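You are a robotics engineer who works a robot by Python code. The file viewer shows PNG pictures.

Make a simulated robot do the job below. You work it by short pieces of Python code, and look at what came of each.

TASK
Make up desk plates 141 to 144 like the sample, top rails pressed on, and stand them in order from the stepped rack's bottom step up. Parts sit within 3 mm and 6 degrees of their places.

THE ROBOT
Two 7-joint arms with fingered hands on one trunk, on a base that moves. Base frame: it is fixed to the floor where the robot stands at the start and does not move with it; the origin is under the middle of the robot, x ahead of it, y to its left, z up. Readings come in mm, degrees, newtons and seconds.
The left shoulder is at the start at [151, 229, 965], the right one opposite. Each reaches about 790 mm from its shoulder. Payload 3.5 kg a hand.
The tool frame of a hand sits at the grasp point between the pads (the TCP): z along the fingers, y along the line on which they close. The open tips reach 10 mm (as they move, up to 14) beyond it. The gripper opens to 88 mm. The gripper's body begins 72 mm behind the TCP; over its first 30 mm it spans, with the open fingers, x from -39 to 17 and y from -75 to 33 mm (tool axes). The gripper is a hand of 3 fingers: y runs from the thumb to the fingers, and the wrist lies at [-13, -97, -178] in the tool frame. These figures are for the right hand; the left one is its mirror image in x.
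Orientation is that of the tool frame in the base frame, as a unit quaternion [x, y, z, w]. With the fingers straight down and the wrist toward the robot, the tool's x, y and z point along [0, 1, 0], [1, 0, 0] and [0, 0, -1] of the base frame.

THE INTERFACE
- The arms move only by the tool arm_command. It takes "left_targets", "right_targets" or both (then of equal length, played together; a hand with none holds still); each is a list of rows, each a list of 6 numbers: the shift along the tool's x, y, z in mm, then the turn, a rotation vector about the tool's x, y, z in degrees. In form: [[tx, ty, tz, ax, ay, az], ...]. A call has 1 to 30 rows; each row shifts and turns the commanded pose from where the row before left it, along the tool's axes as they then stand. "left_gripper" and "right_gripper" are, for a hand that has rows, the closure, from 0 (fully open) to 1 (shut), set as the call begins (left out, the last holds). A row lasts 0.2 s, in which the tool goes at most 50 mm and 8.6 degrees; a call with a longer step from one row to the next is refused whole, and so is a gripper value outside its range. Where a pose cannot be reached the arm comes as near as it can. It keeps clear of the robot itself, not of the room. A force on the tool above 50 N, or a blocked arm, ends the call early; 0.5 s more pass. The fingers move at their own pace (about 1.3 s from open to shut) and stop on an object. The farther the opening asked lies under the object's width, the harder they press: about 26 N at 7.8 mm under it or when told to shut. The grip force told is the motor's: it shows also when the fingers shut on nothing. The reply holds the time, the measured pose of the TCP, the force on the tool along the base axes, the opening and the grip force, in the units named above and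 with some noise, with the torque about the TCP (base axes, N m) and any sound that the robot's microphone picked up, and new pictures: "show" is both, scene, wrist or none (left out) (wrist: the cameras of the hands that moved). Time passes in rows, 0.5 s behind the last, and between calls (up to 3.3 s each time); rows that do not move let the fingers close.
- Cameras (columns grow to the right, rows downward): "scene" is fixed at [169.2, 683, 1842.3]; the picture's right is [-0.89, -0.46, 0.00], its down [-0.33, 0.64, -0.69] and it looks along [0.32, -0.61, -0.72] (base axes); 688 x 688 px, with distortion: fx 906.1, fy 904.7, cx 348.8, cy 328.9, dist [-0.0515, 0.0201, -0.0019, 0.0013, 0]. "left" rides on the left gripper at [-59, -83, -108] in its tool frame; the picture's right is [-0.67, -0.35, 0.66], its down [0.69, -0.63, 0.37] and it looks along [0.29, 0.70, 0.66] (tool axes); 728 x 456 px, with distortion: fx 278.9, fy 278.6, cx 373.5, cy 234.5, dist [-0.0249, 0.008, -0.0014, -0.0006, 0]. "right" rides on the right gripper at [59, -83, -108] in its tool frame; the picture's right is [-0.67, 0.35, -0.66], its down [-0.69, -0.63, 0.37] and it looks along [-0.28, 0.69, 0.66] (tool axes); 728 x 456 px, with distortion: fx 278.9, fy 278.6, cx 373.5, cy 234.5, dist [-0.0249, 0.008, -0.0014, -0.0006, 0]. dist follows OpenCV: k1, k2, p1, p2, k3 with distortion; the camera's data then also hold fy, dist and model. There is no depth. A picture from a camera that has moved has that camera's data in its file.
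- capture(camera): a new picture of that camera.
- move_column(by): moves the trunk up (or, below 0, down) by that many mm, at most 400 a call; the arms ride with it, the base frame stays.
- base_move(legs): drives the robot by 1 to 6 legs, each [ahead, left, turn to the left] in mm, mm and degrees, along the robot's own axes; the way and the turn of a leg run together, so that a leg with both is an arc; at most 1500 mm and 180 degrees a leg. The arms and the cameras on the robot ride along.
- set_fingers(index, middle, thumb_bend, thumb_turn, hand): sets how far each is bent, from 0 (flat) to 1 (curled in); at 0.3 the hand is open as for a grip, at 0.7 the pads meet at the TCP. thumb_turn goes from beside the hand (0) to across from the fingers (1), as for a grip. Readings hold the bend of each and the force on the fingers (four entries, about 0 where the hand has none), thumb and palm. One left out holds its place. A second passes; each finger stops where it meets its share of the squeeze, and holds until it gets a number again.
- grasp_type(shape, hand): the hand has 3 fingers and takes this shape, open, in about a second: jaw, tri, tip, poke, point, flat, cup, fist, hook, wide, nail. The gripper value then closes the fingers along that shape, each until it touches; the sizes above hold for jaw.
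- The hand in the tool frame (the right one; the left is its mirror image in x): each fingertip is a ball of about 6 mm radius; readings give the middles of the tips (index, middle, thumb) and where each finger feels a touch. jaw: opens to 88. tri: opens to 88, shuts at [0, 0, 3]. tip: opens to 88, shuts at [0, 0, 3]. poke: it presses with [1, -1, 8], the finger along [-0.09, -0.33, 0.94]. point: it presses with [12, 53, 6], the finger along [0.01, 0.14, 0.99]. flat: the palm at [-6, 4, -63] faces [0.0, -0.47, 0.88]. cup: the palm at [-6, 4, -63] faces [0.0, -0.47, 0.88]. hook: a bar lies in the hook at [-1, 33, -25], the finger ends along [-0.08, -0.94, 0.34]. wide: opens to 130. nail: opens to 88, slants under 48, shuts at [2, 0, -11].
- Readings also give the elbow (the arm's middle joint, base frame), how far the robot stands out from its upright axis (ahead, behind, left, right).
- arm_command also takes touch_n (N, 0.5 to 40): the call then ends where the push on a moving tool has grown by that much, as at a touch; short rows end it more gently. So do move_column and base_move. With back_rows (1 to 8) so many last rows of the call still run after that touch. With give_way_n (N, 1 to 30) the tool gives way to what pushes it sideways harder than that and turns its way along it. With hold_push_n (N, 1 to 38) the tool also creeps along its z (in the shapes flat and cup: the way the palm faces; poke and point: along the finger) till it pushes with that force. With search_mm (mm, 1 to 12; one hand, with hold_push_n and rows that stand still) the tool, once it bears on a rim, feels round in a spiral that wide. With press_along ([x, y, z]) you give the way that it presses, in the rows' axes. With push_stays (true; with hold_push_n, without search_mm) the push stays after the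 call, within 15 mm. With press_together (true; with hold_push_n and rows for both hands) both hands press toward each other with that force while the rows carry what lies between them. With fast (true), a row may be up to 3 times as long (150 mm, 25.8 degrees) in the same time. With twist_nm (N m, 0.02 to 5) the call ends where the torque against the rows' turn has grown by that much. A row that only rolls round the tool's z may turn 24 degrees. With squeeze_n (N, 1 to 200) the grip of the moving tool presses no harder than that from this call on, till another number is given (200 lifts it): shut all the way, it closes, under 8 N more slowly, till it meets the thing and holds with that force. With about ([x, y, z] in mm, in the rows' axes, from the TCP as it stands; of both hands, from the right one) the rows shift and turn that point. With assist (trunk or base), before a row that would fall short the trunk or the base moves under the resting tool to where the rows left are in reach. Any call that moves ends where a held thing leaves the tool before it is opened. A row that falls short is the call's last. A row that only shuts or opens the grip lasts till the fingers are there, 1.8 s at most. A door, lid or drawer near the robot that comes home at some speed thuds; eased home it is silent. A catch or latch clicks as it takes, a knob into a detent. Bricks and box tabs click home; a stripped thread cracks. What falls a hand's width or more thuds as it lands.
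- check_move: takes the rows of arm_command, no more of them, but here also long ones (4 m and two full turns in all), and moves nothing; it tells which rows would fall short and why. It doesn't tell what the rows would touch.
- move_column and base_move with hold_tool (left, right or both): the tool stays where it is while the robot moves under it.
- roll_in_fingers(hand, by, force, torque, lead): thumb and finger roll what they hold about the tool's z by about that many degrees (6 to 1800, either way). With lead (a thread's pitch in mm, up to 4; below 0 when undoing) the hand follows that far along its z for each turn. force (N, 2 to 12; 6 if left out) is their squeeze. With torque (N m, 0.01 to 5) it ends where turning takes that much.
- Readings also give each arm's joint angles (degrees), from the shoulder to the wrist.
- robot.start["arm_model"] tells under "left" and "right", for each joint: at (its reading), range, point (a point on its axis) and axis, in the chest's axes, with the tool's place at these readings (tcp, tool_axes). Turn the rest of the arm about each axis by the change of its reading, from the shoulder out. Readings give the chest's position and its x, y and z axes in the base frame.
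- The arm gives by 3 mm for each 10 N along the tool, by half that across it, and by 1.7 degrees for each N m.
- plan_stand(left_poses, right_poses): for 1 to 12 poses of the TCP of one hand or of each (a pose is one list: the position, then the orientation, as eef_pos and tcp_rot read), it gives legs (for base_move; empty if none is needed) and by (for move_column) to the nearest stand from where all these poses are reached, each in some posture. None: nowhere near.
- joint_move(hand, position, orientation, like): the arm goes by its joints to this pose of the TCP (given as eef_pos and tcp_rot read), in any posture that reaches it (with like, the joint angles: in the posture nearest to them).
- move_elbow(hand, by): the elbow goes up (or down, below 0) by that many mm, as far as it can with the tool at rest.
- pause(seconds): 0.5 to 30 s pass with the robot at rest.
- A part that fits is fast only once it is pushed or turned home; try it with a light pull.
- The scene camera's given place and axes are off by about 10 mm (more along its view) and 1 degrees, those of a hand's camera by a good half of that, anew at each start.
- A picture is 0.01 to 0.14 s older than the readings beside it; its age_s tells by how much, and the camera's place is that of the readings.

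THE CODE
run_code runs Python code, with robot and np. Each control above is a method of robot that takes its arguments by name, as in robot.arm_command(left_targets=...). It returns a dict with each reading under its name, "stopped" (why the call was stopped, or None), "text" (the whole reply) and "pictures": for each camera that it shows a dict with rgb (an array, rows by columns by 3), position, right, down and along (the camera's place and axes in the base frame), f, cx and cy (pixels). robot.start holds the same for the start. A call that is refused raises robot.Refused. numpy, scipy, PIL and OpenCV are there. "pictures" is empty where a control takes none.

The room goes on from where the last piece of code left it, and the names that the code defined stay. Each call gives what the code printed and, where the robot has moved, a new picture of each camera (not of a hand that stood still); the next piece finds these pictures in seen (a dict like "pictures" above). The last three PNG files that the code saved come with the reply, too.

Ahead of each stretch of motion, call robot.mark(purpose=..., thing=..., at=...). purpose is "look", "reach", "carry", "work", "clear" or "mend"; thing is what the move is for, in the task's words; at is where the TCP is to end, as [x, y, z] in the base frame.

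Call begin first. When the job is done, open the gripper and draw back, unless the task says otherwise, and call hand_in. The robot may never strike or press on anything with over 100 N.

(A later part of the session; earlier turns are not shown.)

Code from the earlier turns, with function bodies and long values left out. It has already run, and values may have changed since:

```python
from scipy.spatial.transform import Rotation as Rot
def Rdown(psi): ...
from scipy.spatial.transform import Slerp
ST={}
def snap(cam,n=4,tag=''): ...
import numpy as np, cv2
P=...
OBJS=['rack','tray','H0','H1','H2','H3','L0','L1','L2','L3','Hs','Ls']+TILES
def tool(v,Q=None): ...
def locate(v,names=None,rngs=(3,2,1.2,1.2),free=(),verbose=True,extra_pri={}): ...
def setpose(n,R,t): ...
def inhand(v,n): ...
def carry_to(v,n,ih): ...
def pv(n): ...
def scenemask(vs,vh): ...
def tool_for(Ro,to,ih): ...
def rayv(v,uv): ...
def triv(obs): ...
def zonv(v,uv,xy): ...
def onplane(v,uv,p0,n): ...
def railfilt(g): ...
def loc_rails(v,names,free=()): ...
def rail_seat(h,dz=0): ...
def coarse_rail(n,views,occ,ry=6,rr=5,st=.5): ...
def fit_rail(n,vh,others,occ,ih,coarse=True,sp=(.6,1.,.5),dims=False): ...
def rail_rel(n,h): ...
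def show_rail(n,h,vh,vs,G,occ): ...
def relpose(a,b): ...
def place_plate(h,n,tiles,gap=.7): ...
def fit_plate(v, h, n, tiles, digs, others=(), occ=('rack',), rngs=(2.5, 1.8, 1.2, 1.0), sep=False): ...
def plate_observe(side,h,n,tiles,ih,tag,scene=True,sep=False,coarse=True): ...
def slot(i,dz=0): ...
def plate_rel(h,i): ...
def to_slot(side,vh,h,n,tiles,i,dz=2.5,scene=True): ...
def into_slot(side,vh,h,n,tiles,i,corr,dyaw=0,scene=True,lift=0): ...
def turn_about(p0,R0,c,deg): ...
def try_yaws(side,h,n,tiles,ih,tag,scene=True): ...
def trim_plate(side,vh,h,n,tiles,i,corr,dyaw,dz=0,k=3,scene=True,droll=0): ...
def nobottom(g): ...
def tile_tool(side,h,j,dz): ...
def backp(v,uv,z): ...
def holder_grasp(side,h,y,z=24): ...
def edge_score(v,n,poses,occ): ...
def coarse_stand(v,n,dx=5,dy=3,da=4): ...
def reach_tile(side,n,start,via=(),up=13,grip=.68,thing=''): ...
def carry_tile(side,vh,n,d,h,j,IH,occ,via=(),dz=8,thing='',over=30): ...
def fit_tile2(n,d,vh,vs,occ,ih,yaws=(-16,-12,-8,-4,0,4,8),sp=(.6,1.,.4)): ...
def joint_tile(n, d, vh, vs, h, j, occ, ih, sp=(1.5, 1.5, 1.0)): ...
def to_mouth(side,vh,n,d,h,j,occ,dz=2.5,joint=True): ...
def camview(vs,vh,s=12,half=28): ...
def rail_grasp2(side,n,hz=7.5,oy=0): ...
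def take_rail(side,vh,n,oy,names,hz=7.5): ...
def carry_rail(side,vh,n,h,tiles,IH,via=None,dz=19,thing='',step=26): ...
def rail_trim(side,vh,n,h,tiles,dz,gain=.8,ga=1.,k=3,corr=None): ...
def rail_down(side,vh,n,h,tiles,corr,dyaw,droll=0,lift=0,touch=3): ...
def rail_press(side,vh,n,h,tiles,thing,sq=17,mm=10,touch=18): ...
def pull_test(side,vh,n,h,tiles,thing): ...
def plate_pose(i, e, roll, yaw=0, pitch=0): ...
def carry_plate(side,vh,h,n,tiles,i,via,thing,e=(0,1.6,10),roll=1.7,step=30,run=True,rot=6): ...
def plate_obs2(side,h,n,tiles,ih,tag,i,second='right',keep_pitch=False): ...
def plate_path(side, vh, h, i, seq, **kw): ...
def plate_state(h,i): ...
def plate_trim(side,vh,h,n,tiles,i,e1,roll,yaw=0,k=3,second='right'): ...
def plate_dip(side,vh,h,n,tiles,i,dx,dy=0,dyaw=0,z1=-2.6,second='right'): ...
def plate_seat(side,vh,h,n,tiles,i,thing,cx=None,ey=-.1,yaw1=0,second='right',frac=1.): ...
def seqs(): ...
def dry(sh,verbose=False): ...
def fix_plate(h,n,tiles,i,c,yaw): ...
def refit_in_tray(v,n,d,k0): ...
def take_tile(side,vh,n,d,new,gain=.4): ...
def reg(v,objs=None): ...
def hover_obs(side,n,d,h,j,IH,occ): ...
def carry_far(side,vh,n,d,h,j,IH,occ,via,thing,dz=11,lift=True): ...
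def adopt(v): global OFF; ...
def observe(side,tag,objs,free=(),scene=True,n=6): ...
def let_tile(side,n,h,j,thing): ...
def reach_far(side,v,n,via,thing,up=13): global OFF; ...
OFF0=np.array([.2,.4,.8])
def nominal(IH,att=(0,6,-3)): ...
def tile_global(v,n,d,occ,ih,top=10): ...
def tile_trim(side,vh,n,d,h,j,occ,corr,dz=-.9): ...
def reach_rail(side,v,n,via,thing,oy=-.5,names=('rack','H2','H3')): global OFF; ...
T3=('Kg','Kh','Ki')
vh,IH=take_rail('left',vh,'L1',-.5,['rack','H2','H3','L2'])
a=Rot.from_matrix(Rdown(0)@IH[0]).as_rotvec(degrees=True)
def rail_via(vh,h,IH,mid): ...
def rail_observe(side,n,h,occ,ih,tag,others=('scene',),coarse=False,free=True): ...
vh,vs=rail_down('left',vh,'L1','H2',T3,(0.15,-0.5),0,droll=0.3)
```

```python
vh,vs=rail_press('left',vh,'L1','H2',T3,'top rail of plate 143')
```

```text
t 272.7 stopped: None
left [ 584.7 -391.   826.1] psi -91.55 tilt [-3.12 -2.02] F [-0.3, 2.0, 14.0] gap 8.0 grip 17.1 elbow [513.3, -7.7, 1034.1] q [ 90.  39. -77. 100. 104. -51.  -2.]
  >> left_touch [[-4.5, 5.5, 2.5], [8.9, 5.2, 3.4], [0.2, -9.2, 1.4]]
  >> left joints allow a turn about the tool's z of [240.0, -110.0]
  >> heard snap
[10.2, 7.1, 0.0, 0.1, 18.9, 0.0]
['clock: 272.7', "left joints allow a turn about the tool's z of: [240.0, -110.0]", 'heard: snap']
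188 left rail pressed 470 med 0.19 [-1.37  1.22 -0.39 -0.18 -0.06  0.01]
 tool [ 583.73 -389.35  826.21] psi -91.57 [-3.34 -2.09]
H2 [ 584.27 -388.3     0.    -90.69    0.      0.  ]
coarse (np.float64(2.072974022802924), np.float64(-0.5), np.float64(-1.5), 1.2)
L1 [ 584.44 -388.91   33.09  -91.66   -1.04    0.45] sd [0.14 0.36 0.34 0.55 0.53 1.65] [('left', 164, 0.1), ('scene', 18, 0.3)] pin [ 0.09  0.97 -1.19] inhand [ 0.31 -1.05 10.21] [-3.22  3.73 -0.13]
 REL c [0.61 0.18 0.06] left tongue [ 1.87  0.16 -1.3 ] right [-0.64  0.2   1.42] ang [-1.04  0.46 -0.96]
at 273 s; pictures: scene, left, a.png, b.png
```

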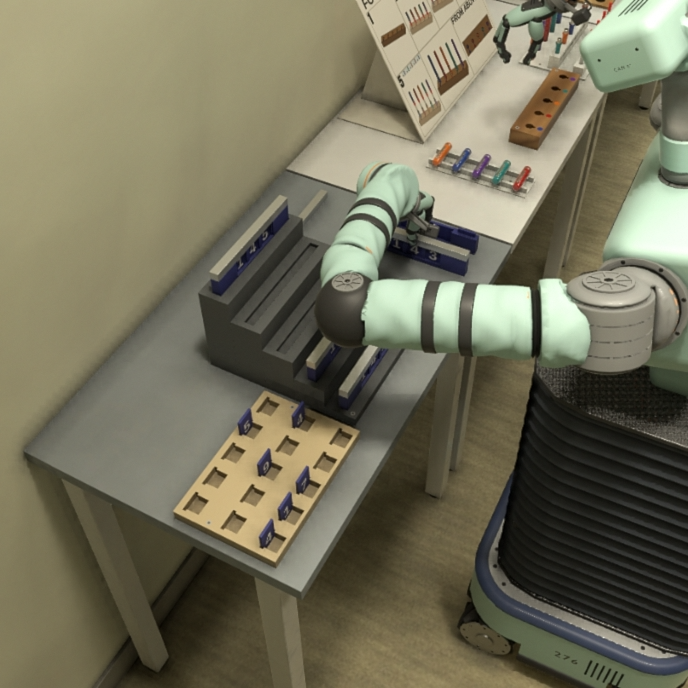

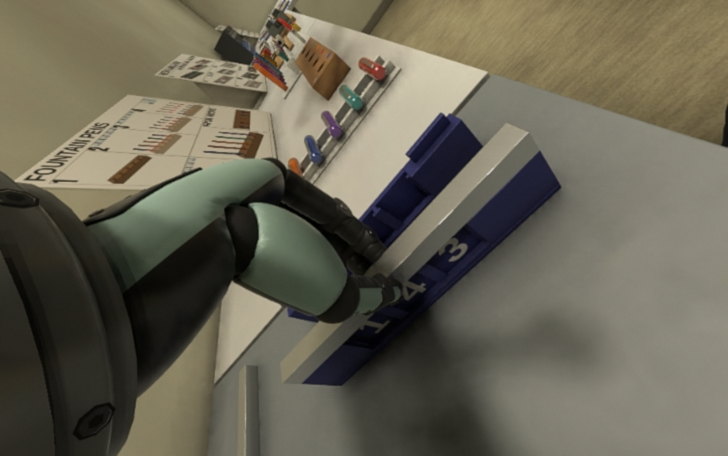

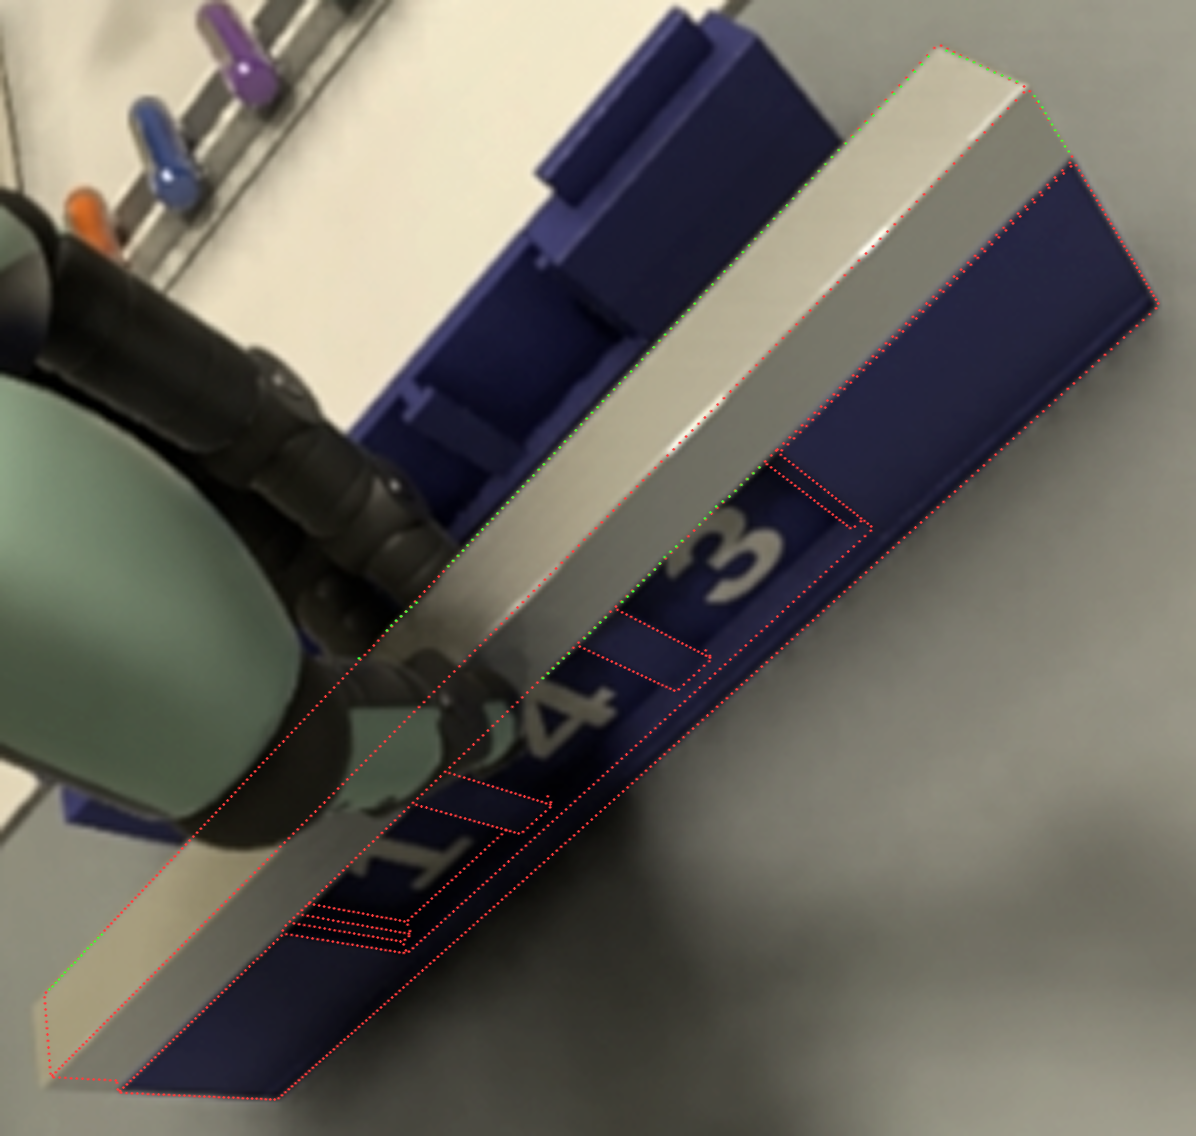

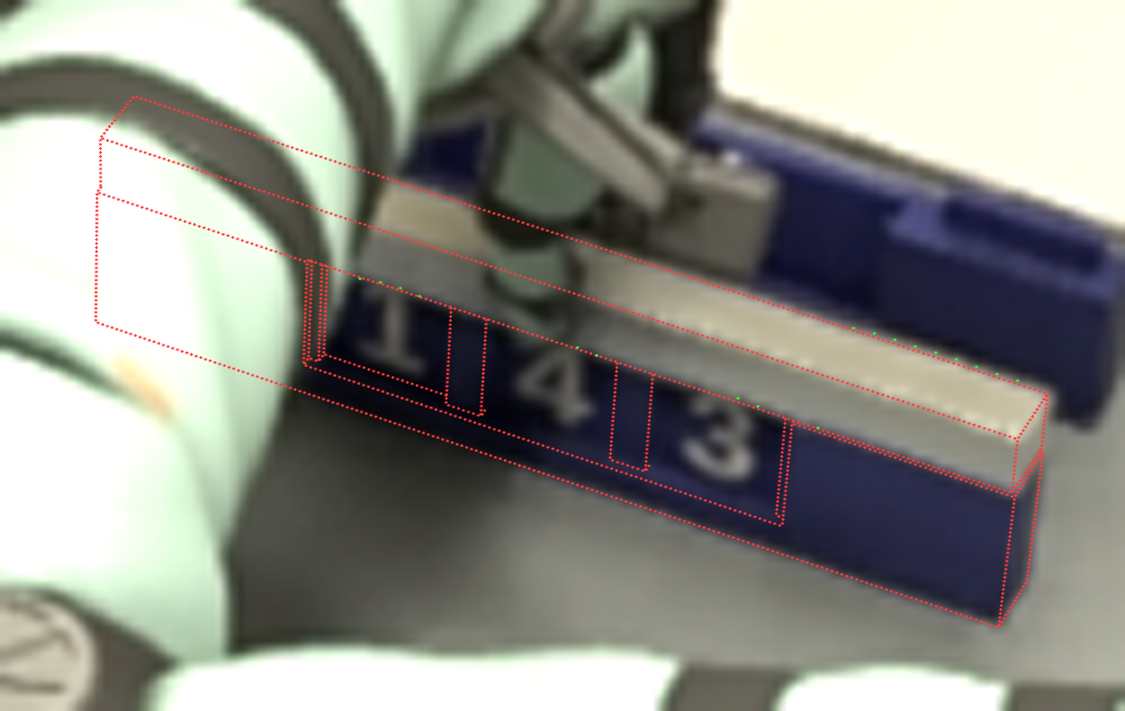

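```python
pk,Rh=rail_seat('H2',.4); setpose('L1',Rh,pk); ih=inhand(vh,'L1')
G=fit_rail('L1',vh,[],['H2']+list(T3),ih,coarse=False,sp=(.6,1,.6)); c,a=rail_rel('L1','H2')
assert abs(a[0])<.5 and c[2]<.9
vh,vs=pull_test('left',vh,'L1','H2',T3,'light pull on the top rail of plate 143')
```

```text
L1 [ 584.38 -388.27   33.82  -90.69   -0.06   -0.12] sd [0.14 0.2  0.18 0.17 0.17 1.22] [('left', 187, 0.09)] pin [ 0.13 -0.03 -0.38] inhand [ 0.25 -1.65  9.45] [-2.21  3.18  0.82]
 REL c [-0.03  0.1   0.78] left tongue [-0.04  0.1   0.7 ] right [-0.03  0.1   0.86] ang [-0.06 -0.12  0.  ]
t 274.3 stopped: None
left [ 583.6 -389.2  837.1] psi -91.32 tilt [-3.   -2.03] F [0.0, 0.2, -0.5] gap 9.7 grip 12.1 elbow [514.4, -6.1, 1042.3] q [ 92.  40. -76. 101. 105. -52.  -1.]
  >> left_touch [[-4.8, 5.7, 3.2], [10.0, 5.6, 2.4], [0.3, -7.4, 2.2]]
  >> left joints allow a turn about the tool's z of [100.0, -110.0]
[6.8, 4.4, 0.0, 0.0, 11.4, 0.1] [-0.03, 0.0, 0.03]
190 left pull 180 med 0.25 [ 1.31 -1.08  0.42 -0.01 -0.09  0.06]
 tool [ 584.34 -389.51  837.25] psi -91.32 [-3.04 -2.07]
coarse (np.float64(2.105661556127779), np.float64(-0.5), np.float64(-1.0), -0.6)
L1 [ 585.03 -388.51   43.42  -91.69   -1.81    0.03] sd [0.09 0.14 0.12 0.1  0.12 1.21] [('left', 277, 0.1), ('scene', 43, 0.19)] pin [0.24 0.04 0.46] inhand [ 0.26 -1.59 10.9 ] [-3.96  3.02 -0.37]
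H2 [ 583.98 -388.55    9.52  -91.53   -1.42    0.56] sd [0.04 0.07 0.1  0.05 0.09 0.16] rail on holder [-0.14  0.07 33.61] [-0.17 -0.07  0.06] [('left', 'H2', 499, 0.13), ('left', 'L1', 224, 0.11), ('scene', 'H2', 58, 0.28), ('scene', 'L1', 35, 0.2)]
at 274 s; pictures: scene, left, a.png, b.png
```

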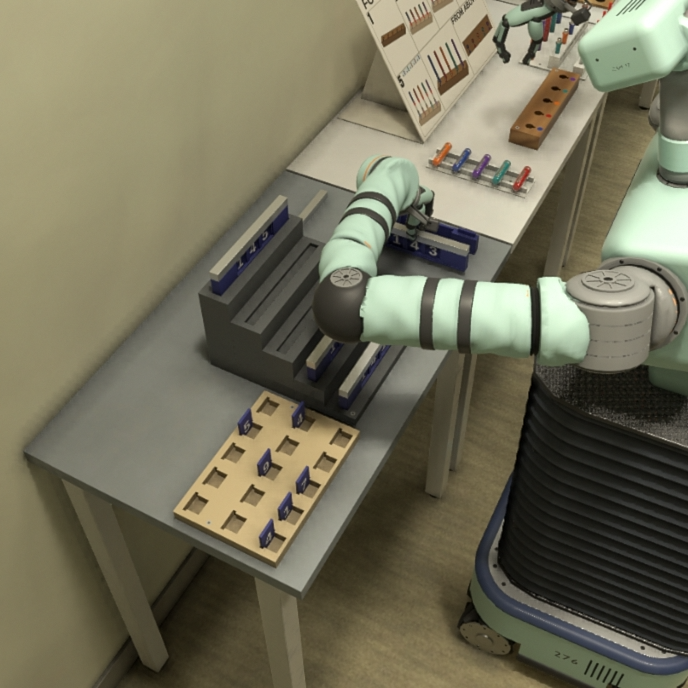

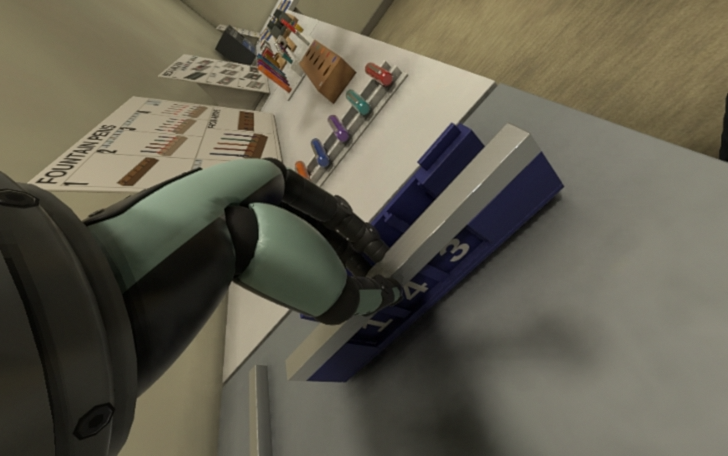

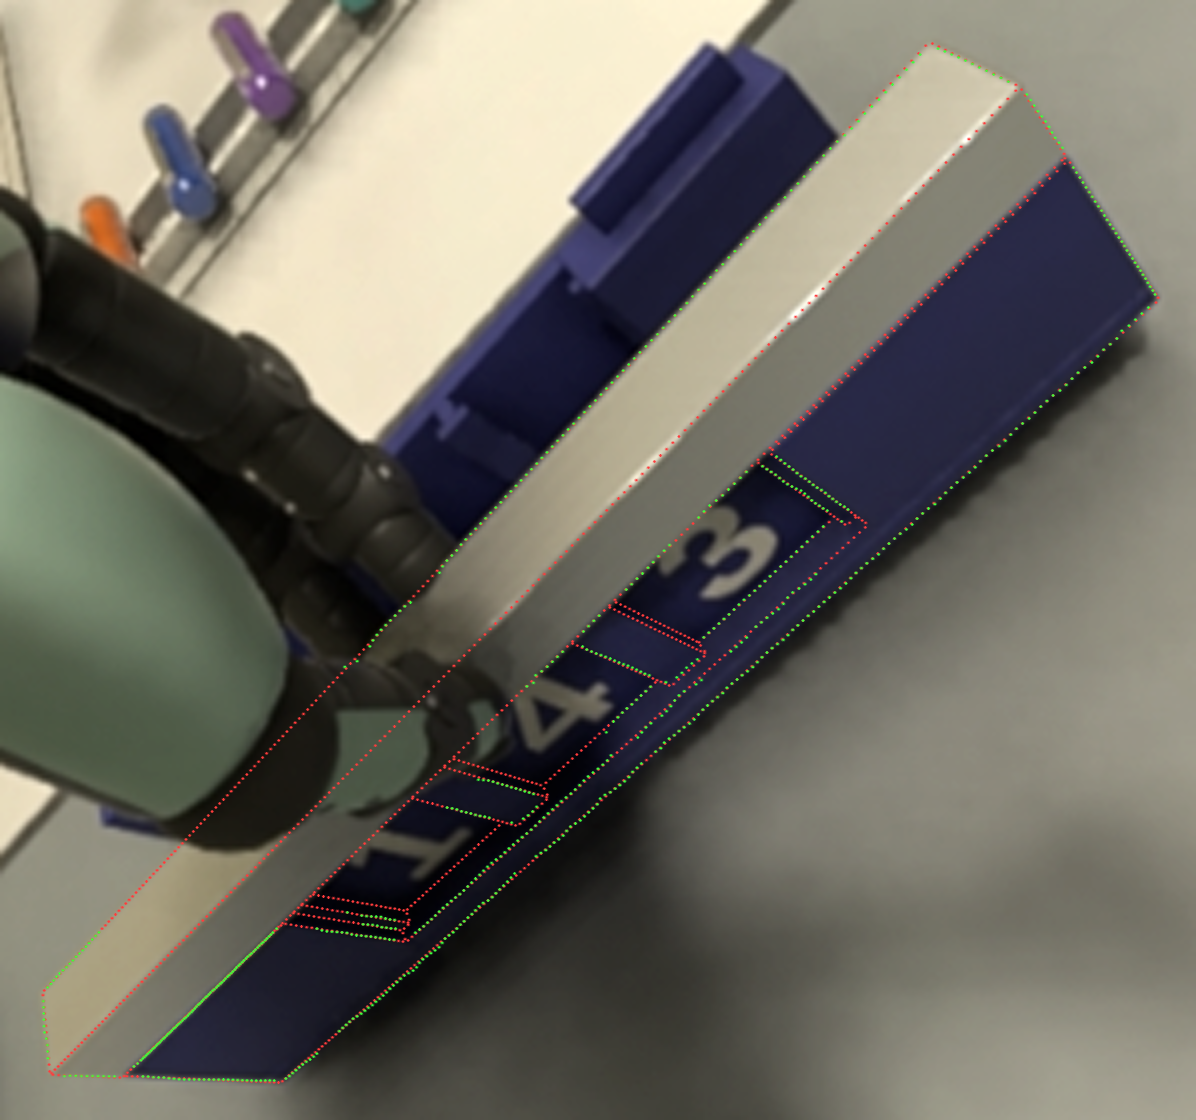

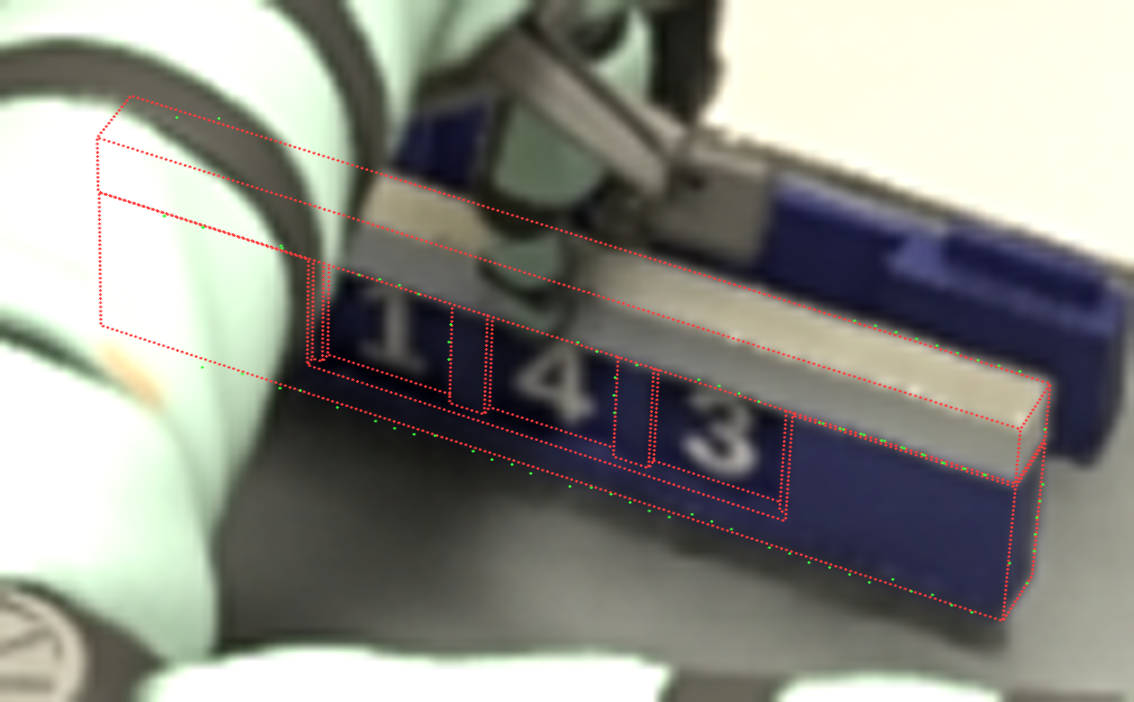

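```python
def plate_via(vh,h,i,pts):
    IHp=inhand(vh,h); p0,R0=tool(vh); Ro,to=plate_pose(i,(0,1.6,10),1.7); pt,Rt=tool_for(Ro,to,IHp); sl=Slerp([0,1],Rot.from_matrix([R0,Rt]))
    print(p0,pt)
    return [(p0+[0,0,55],R0,28)]+[(np.array(p,float),sl(f).as_matrix(),b) for p,f,b in pts]
via=plate_via(vh,'H2',2,[((598,-345,950),.6,45),((630,-235,970),1,40)])
carry_plate('left',vh,'H2','L1',T3,2,via,'plate 143 to the third step of the rack',run=False)
print(slot(2),slot(3)[0]); print({k:round(float(v),2) for k,v in P.items() if k.startswith('r.')})
```

```text
[ 584.34 -389.51  837.25] [ 639.71 -130.2   925.62]
clear [(9.8, 'rack', 'held', 12, 123)]
clear [(9.8, 'rack', 'held', 12, 123)]
23 every row is in reach
left fingertips at the last pose, as now bent (base frame): [[649.0, -135.0, 922.0], [650.0, -120.0, 923.0], [628.0, -130.0, 923
(array([ 639.22, -129.68,  868.03]), array([[ 1.  ,  0.03,  0.  ],
       [-0.03,  1.  ,  0.  ],
       [ 0.  ,  0.  ,  1.  ]])) [ 689.16 -130.99  903.04]
{'r.dx': 49.96, 'r.dz': 35.01, 'r.w': 207.72, 'r.h': 15.14, 'r.dlast': 49.48, 'r.sx': 24.8, 'r.sw': 15.53, 'r.sl': 189.25, 'r.sd': 6.32}
at 274 s; pictures: scene
```

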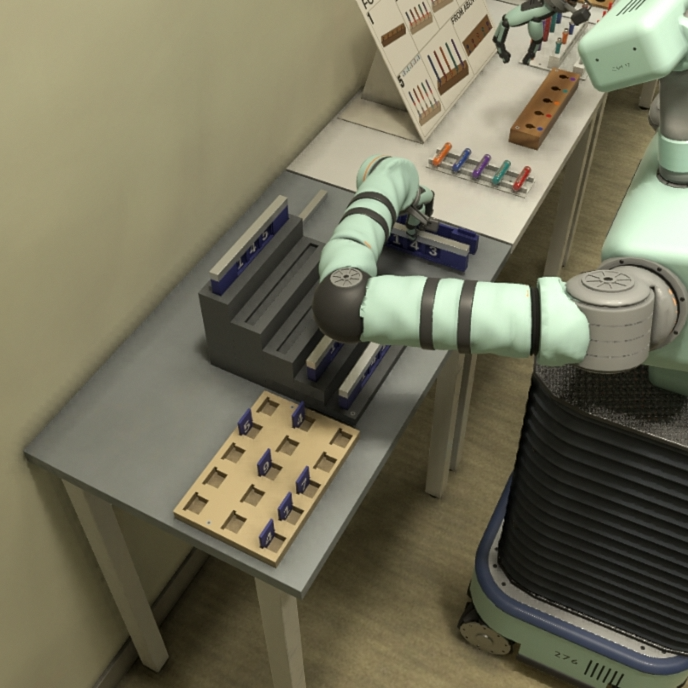

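```python
via=plate_via(vh,'H2',2,[((588,-358,960),.68,45),((622,-245,976),1,40)])
carry_plate('left',vh,'H2','L1',T3,2,via,'plate 143 to the third step of the rack',run=False)
vh,vs=carry_plate('left',vh,'H2','L1',T3,2,via,'plate 143 to the third step of the rack')
```

```text
[ 584.34 -389.51  837.25] [ 639.71 -130.2   925.62]
clear []
clear [(10.0, 'rack', 'held', 23, 0)]
24 every row is in reach
left fingertips at the last pose, as now bent (base frame): [[649.0, -135.0, 923.0], [650.0, -120.0, 923.0], [628.0, -130.0, 923
clear []
clear [(10.0, 'rack', 'held', 23, 0)]
24 every row is in reach
left fingertips at the last pose, as now bent (base frame): [[649.0, -135.0, 923.0], [650.0, -120.0, 923.0], [628.0, -130.0, 923
t 279.5 stopped: None
left [ 637.5 -129.8  927. ] psi -1.62 tilt [ 5.3  -3.48] F [-1.1, 0.8, -1.5] gap 8.2 grip 12.0 elbow [417.5, 123.3, 1173.9] q [114.  77. -95. 129.  82. -82. 106.]
  >> left_touch [[-5.0, 5.7, 3.4], [8.6, 6.4, 3.4], [0.3, -7.4, 2.5]]
  >> left joints allow a turn about the tool's z of [130.0, -80.0]
[6.3, 4.5, 0.1, 0.1, 10.8, 0.0]
192 left rack hover 1547 med 0.23 [ 1.33 -0.55  1.12 -0.11 -0.02 -0.05]
 tool [ 638.49 -129.73  927.42] psi -1.69 [ 5.16 -3.49]
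coarse (np.float64(2.588280817893092), np.float64(2.0), np.float64(0.5), -0.6)
L1 [ 637.71 -128.88  133.01    0.14    1.91    0.58] sd [0.16 0.1  0.13 0.11 0.12 1.19] [('left', 268, 0.09), ('scene', 38, 0.31)] pin [-0.38 -0.06  0.27] inhand [-0.23 -1.48 11.49] [-3.31  4.02  1.6 ]
H2 [ 638.31 -127.64   99.05    0.23    2.12    0.01] sd [0.07 0.05 0.1  0.05 0.09 0.12] rail on holder [-0.21 -0.12 33.66] [-0.03 -0.06  0.1 ] [('left', 'H2', 542, 0.13), ('left', 'L1', 216, 0.08), ('scene', 'H2', 45, 0.2), ('scene', 'L1', 33, 0.3)]
 SLOT c [-0.96  2.02 13.89] left end [-3.78  1.92 17.35] right end [ 1.86  2.13 10.44] ang [2.12 0.04 1.73]
at 279 s; pictures: scene, left, a.png, b.png
```

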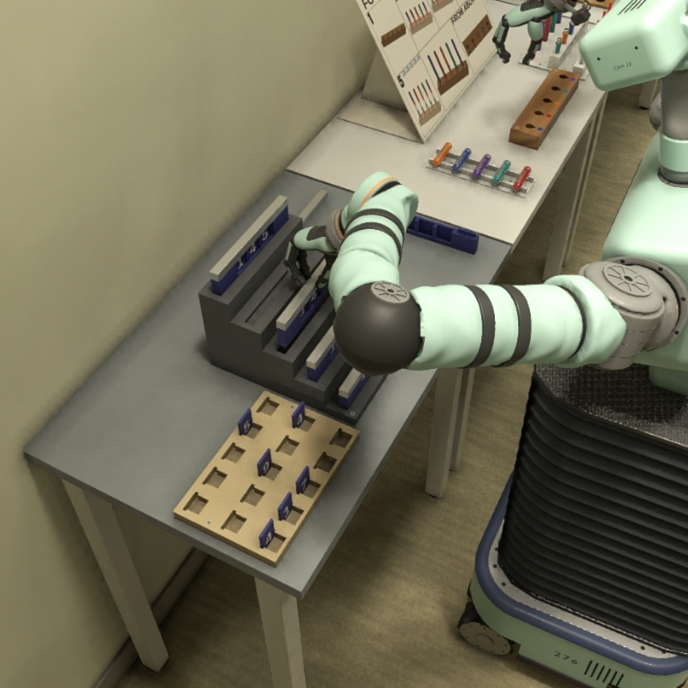

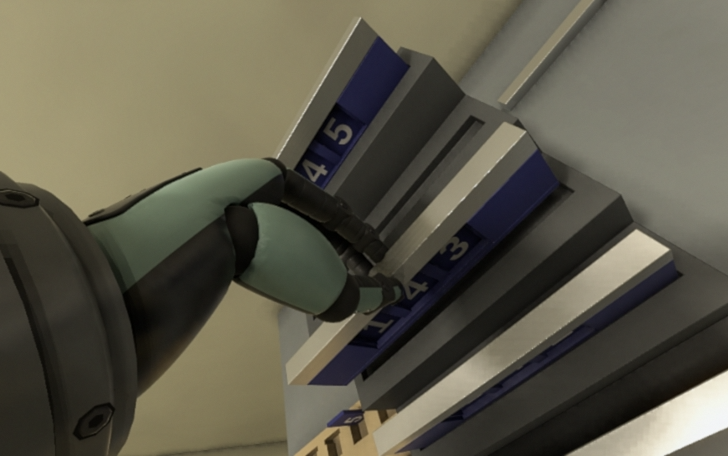

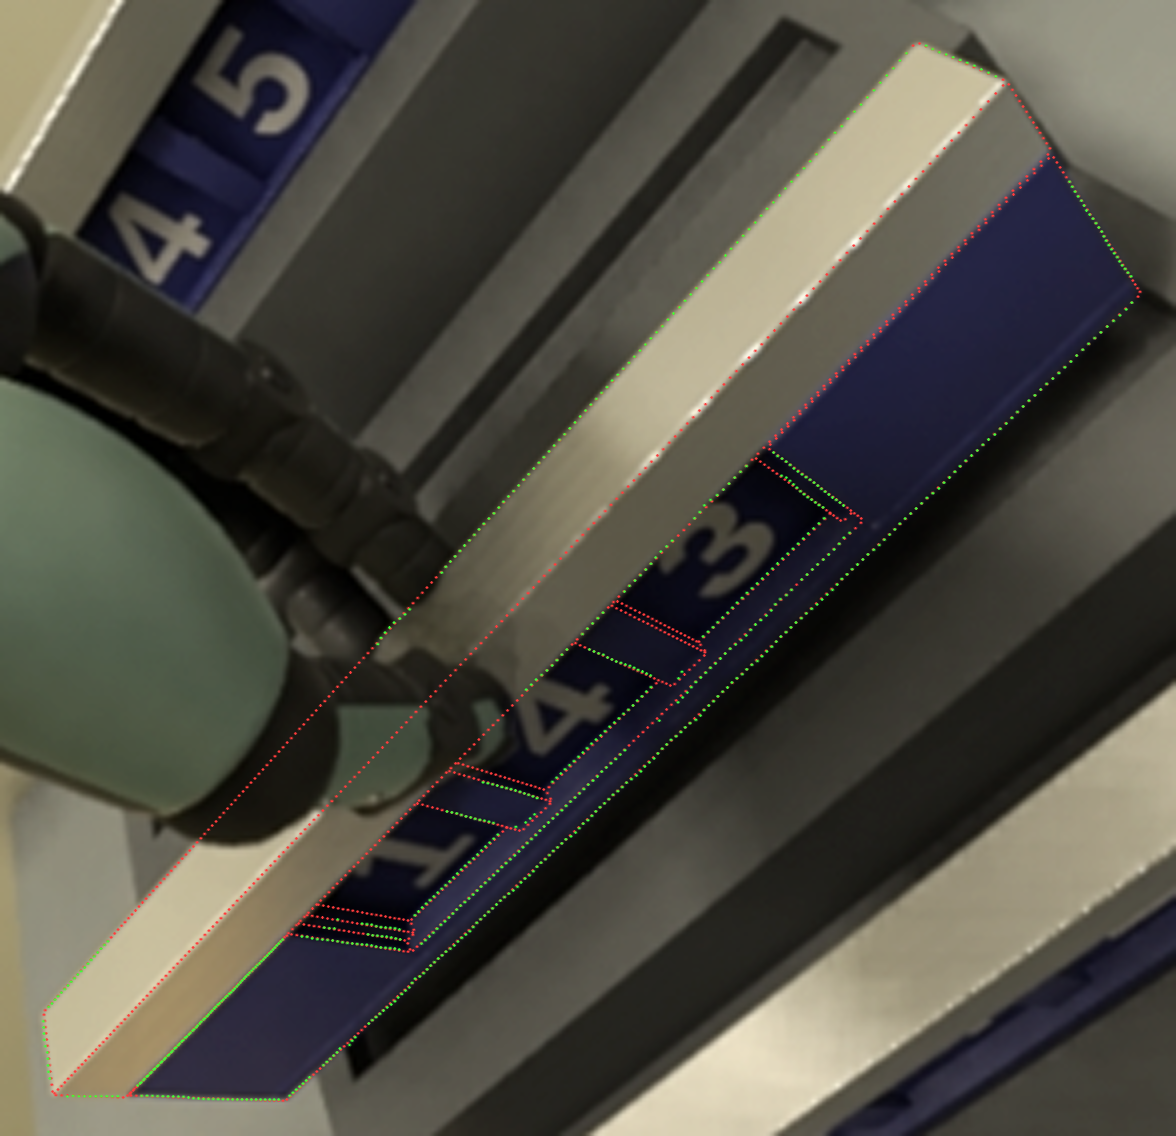

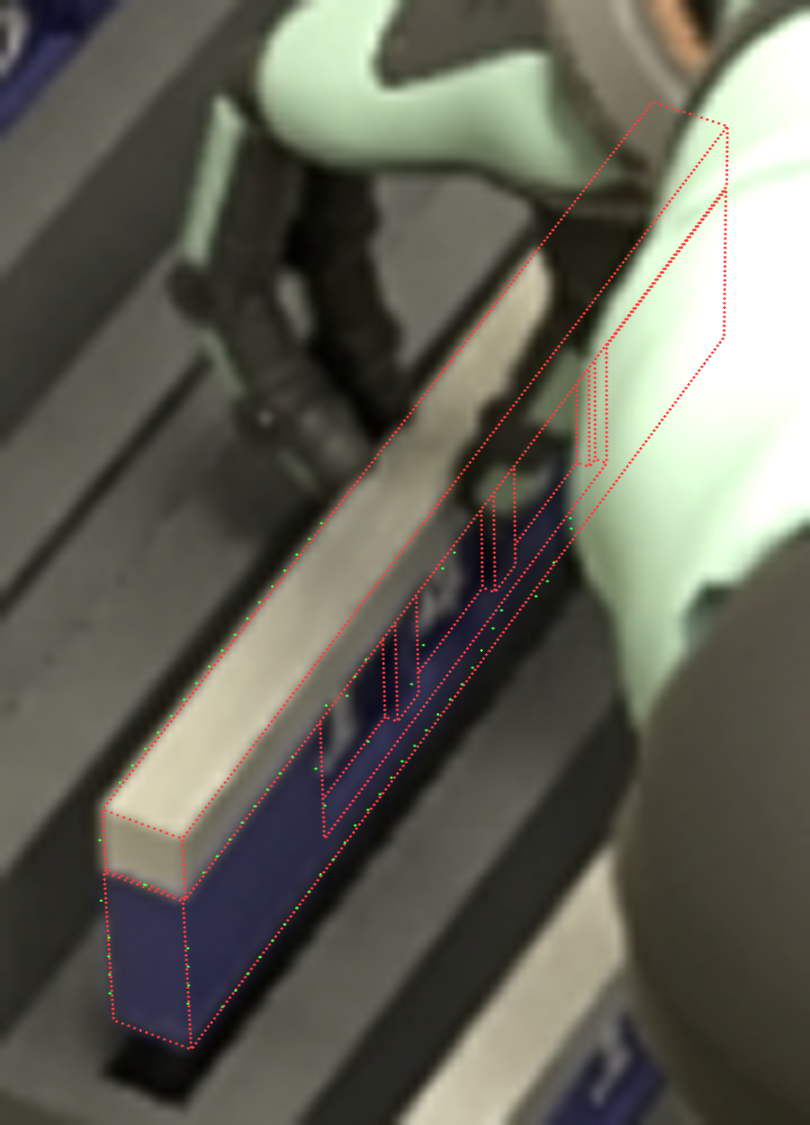

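```python
vh=plate_trim('left',vh,'H2','L1',T3,2,(-0.1,1.8,3.8),2.3,yaw=0.1,second=None)
```

```text
t 280.3 stopped: None
left [ 640.3 -129.7  921. ] psi -3.00 tilt [ 5.34 -3.63] F [0.1, -0.4, -1.4] gap 8.2 grip 11.7 elbow [417.4, 122.5, 1172.8] q [112.  77. -95. 128.  80. -80. 105.]
  >> left_touch [[-4.8, 5.7, 2.9], [8.7, 5.9, 2.5], [-0.1, -8.1, 3.0]]
  >> left joints allow a turn about the tool's z of [130.0, -80.0]
[-0.02, -0.01, -0.01]
tool [ 639.6  -129.81  920.86] one view: SLOT c [0.32 2.23 7.24] left end [-0.39  2.15 11.18] right end [1.03 2.32 3.3 ] ang [ 2.41 -0.41  0.43]
H2 [ 639.6  -127.46   92.4    -1.07    2.41   -0.41] sd [0.1  0.05 0.13 0.05 0.09 0.23] rail on holder [-0.12 -0.08 33.85] [ 0.02 -0.07  0.05] [('left', 'H2', 512, 0.13), ('left', 'L1', 153, 0.09)]
 SLOT c [0.32 2.23 7.24] left end [-0.39  2.15 11.18] right end [1.03 2.32 3.3 ] ang [ 2.41 -0.41  0.43]
inhand [-0.28 -1.11 11.75] [-2.92  2.92  1.8 ]
at 280 s; pictures: scene, left, a.png
```

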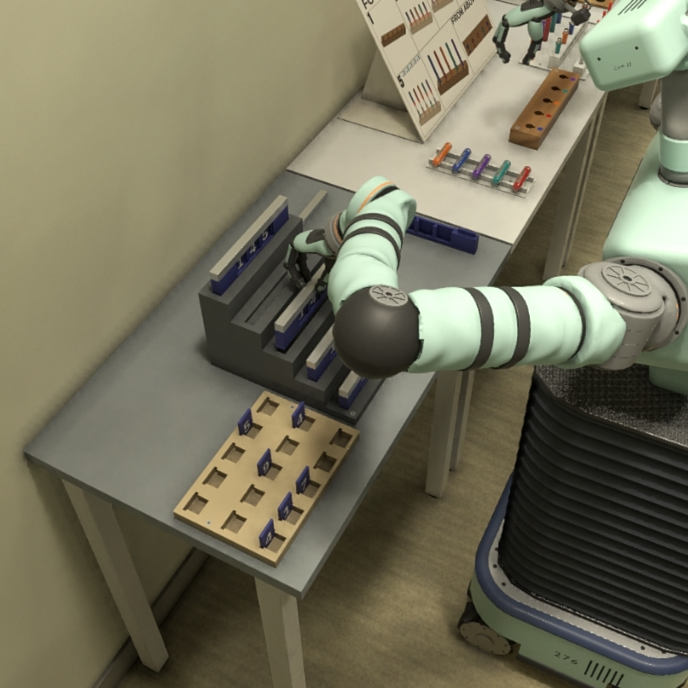

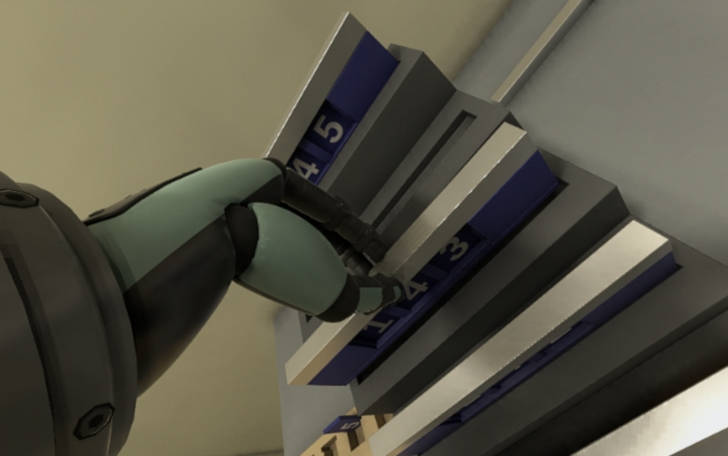

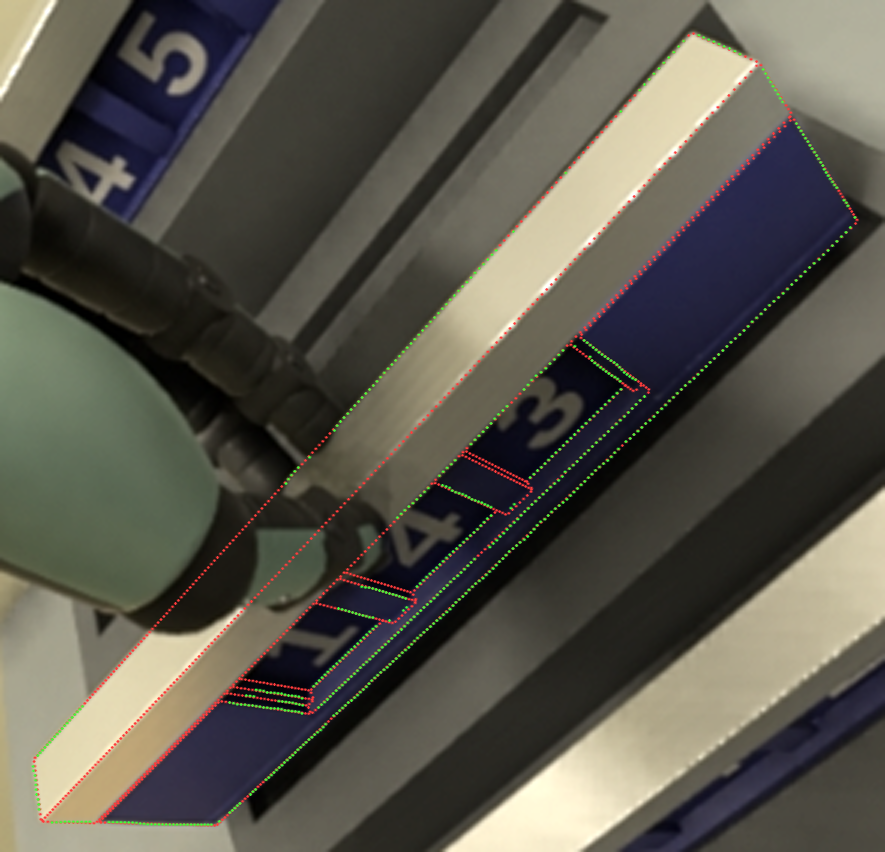

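```python
vh=plate_dip('left',vh,'H2','L1',T3,2,-0.8,dyaw=-0.42,second=None)
```

```text
t 281.9 stopped: None
left [ 639.5 -129.7  913.8] psi -3.56 tilt [ 5.16 -3.48] F [0.4, 0.3, -0.9] gap 8.2 grip 11.8 elbow [416.6, 121.8, 1166.4] q [111.  77. -95. 129.  79. -80. 105.]
  >> left_touch [[-5.8, 6.2, 2.4], [8.2, 5.9, 2.7], [-0.5, -8.2, 3.0]]
  >> left joints allow a turn about the tool's z of [130.0, -80.0]
[0.03, 0.0, -0.02]
tool [ 639.07 -130.5   913.8 ] one view: SLOT c [-0.14  1.45  0.19] left end [-0.03  1.38  3.95] right end [-0.25  1.53 -3.56] ang [ 2.3  -0.68 -0.08]
H2 [ 639.13 -128.23   85.35   -1.57    2.3    -0.69] sd [0.11 0.05 0.13 0.05 0.1  0.26] rail on holder [-0.04 -0.05 33.95] [-0.01 -0.01  0.03] [('left', 'H2', 395, 0.15), ('left', 'L1', 179, 0.1)]
 SLOT c [-0.13  1.45  0.19] left end [-0.03  1.38  3.95] right end [-0.24  1.53 -3.56] ang [ 2.3  -0.69 -0.08]
inhand [-0.26 -1.13 11.64] [-3.06  2.6   1.82]
at 282 s; pictures: scene, left, a.png
```

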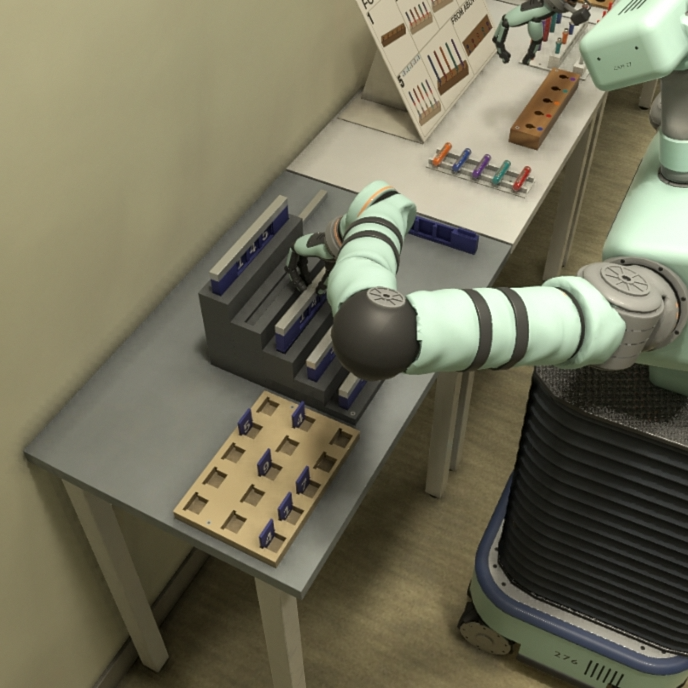

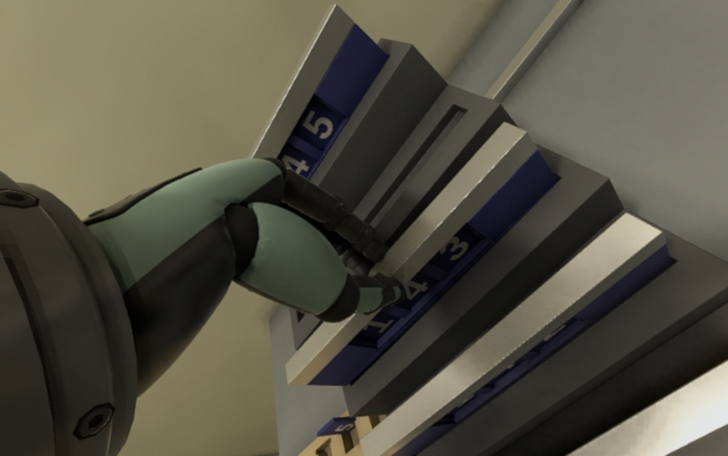

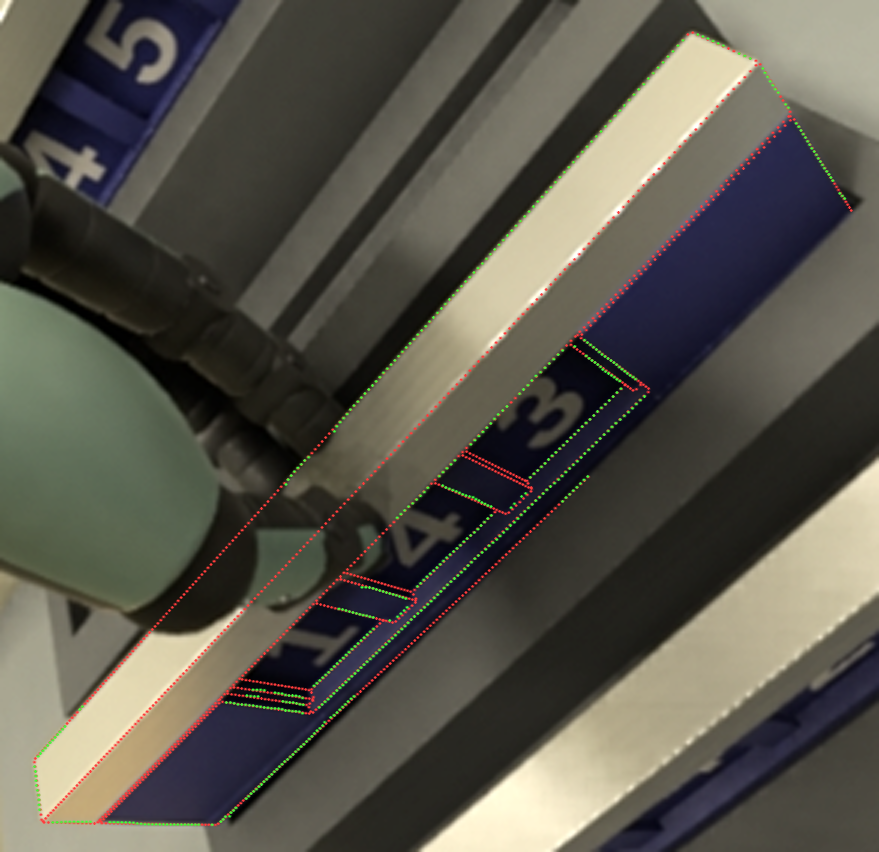

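```python
vh=plate_seat('left',vh,'H2','L1',T3,2,'plate 143 into the third step of the rack',cx=0.0,ey=-0.7,second=None)
```

```text
t 284.6 stopped: stopped in row 11 (left hand): the force on the tool changed by as much as was asked; the commanded pose now lies on the row's line, as far along as the tool got
left [ 639.5 -130.9  907.2] psi -3.35 tilt [ 3.3 -3.5] F [0.3, 0.1, 0.5] gap 8.5 grip 12.3 elbow [415.0, 128.4, 1163.1] q [109.  78. -95. 129.  77. -77. 105.]
  >> left_touch [[-5.3, 6.1, 2.6], [8.6, 6.0, 3.3], [0.4, -8.6, 2.2]]
  >> left joints allow a turn about the tool's z of [140.0, -80.0]
  >> stopped in row 11 (left hand) the force on the tool changed by as much as was asked; the commanded pose now lies on the row's line, as far along as the tool got
[0.0, -0.03, 0.01]
tool [ 639.48 -130.59  907.45] one view: SLOT c [ 0.62 -0.54 -5.75] left end [ 0.97 -0.54 -6.1 ] right end [ 0.28 -0.54 -5.4 ] ang [-0.22 -1.09 -0.21]
H2 [ 639.83 -130.24   79.4    -1.7    -0.21   -1.09] sd [0.12 0.05 0.13 0.06 0.1  0.3 ] rail on holder [-0.04 -0.02 33.91] [-0.01 -0.03  0.04] [('left', 'H2', 342, 0.12), ('left', 'L1', 180, 0.07)]
 SLOT c [ 0.62 -0.54 -5.75] left end [ 0.96 -0.54 -6.1 ] right end [ 0.28 -0.54 -5.4 ] ang [-0.22 -1.09 -0.21]
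inhand [-0.21 -1.01 11.23] [-3.54  2.22  1.72]
at 285 s; pictures: scene, left, a.png
```

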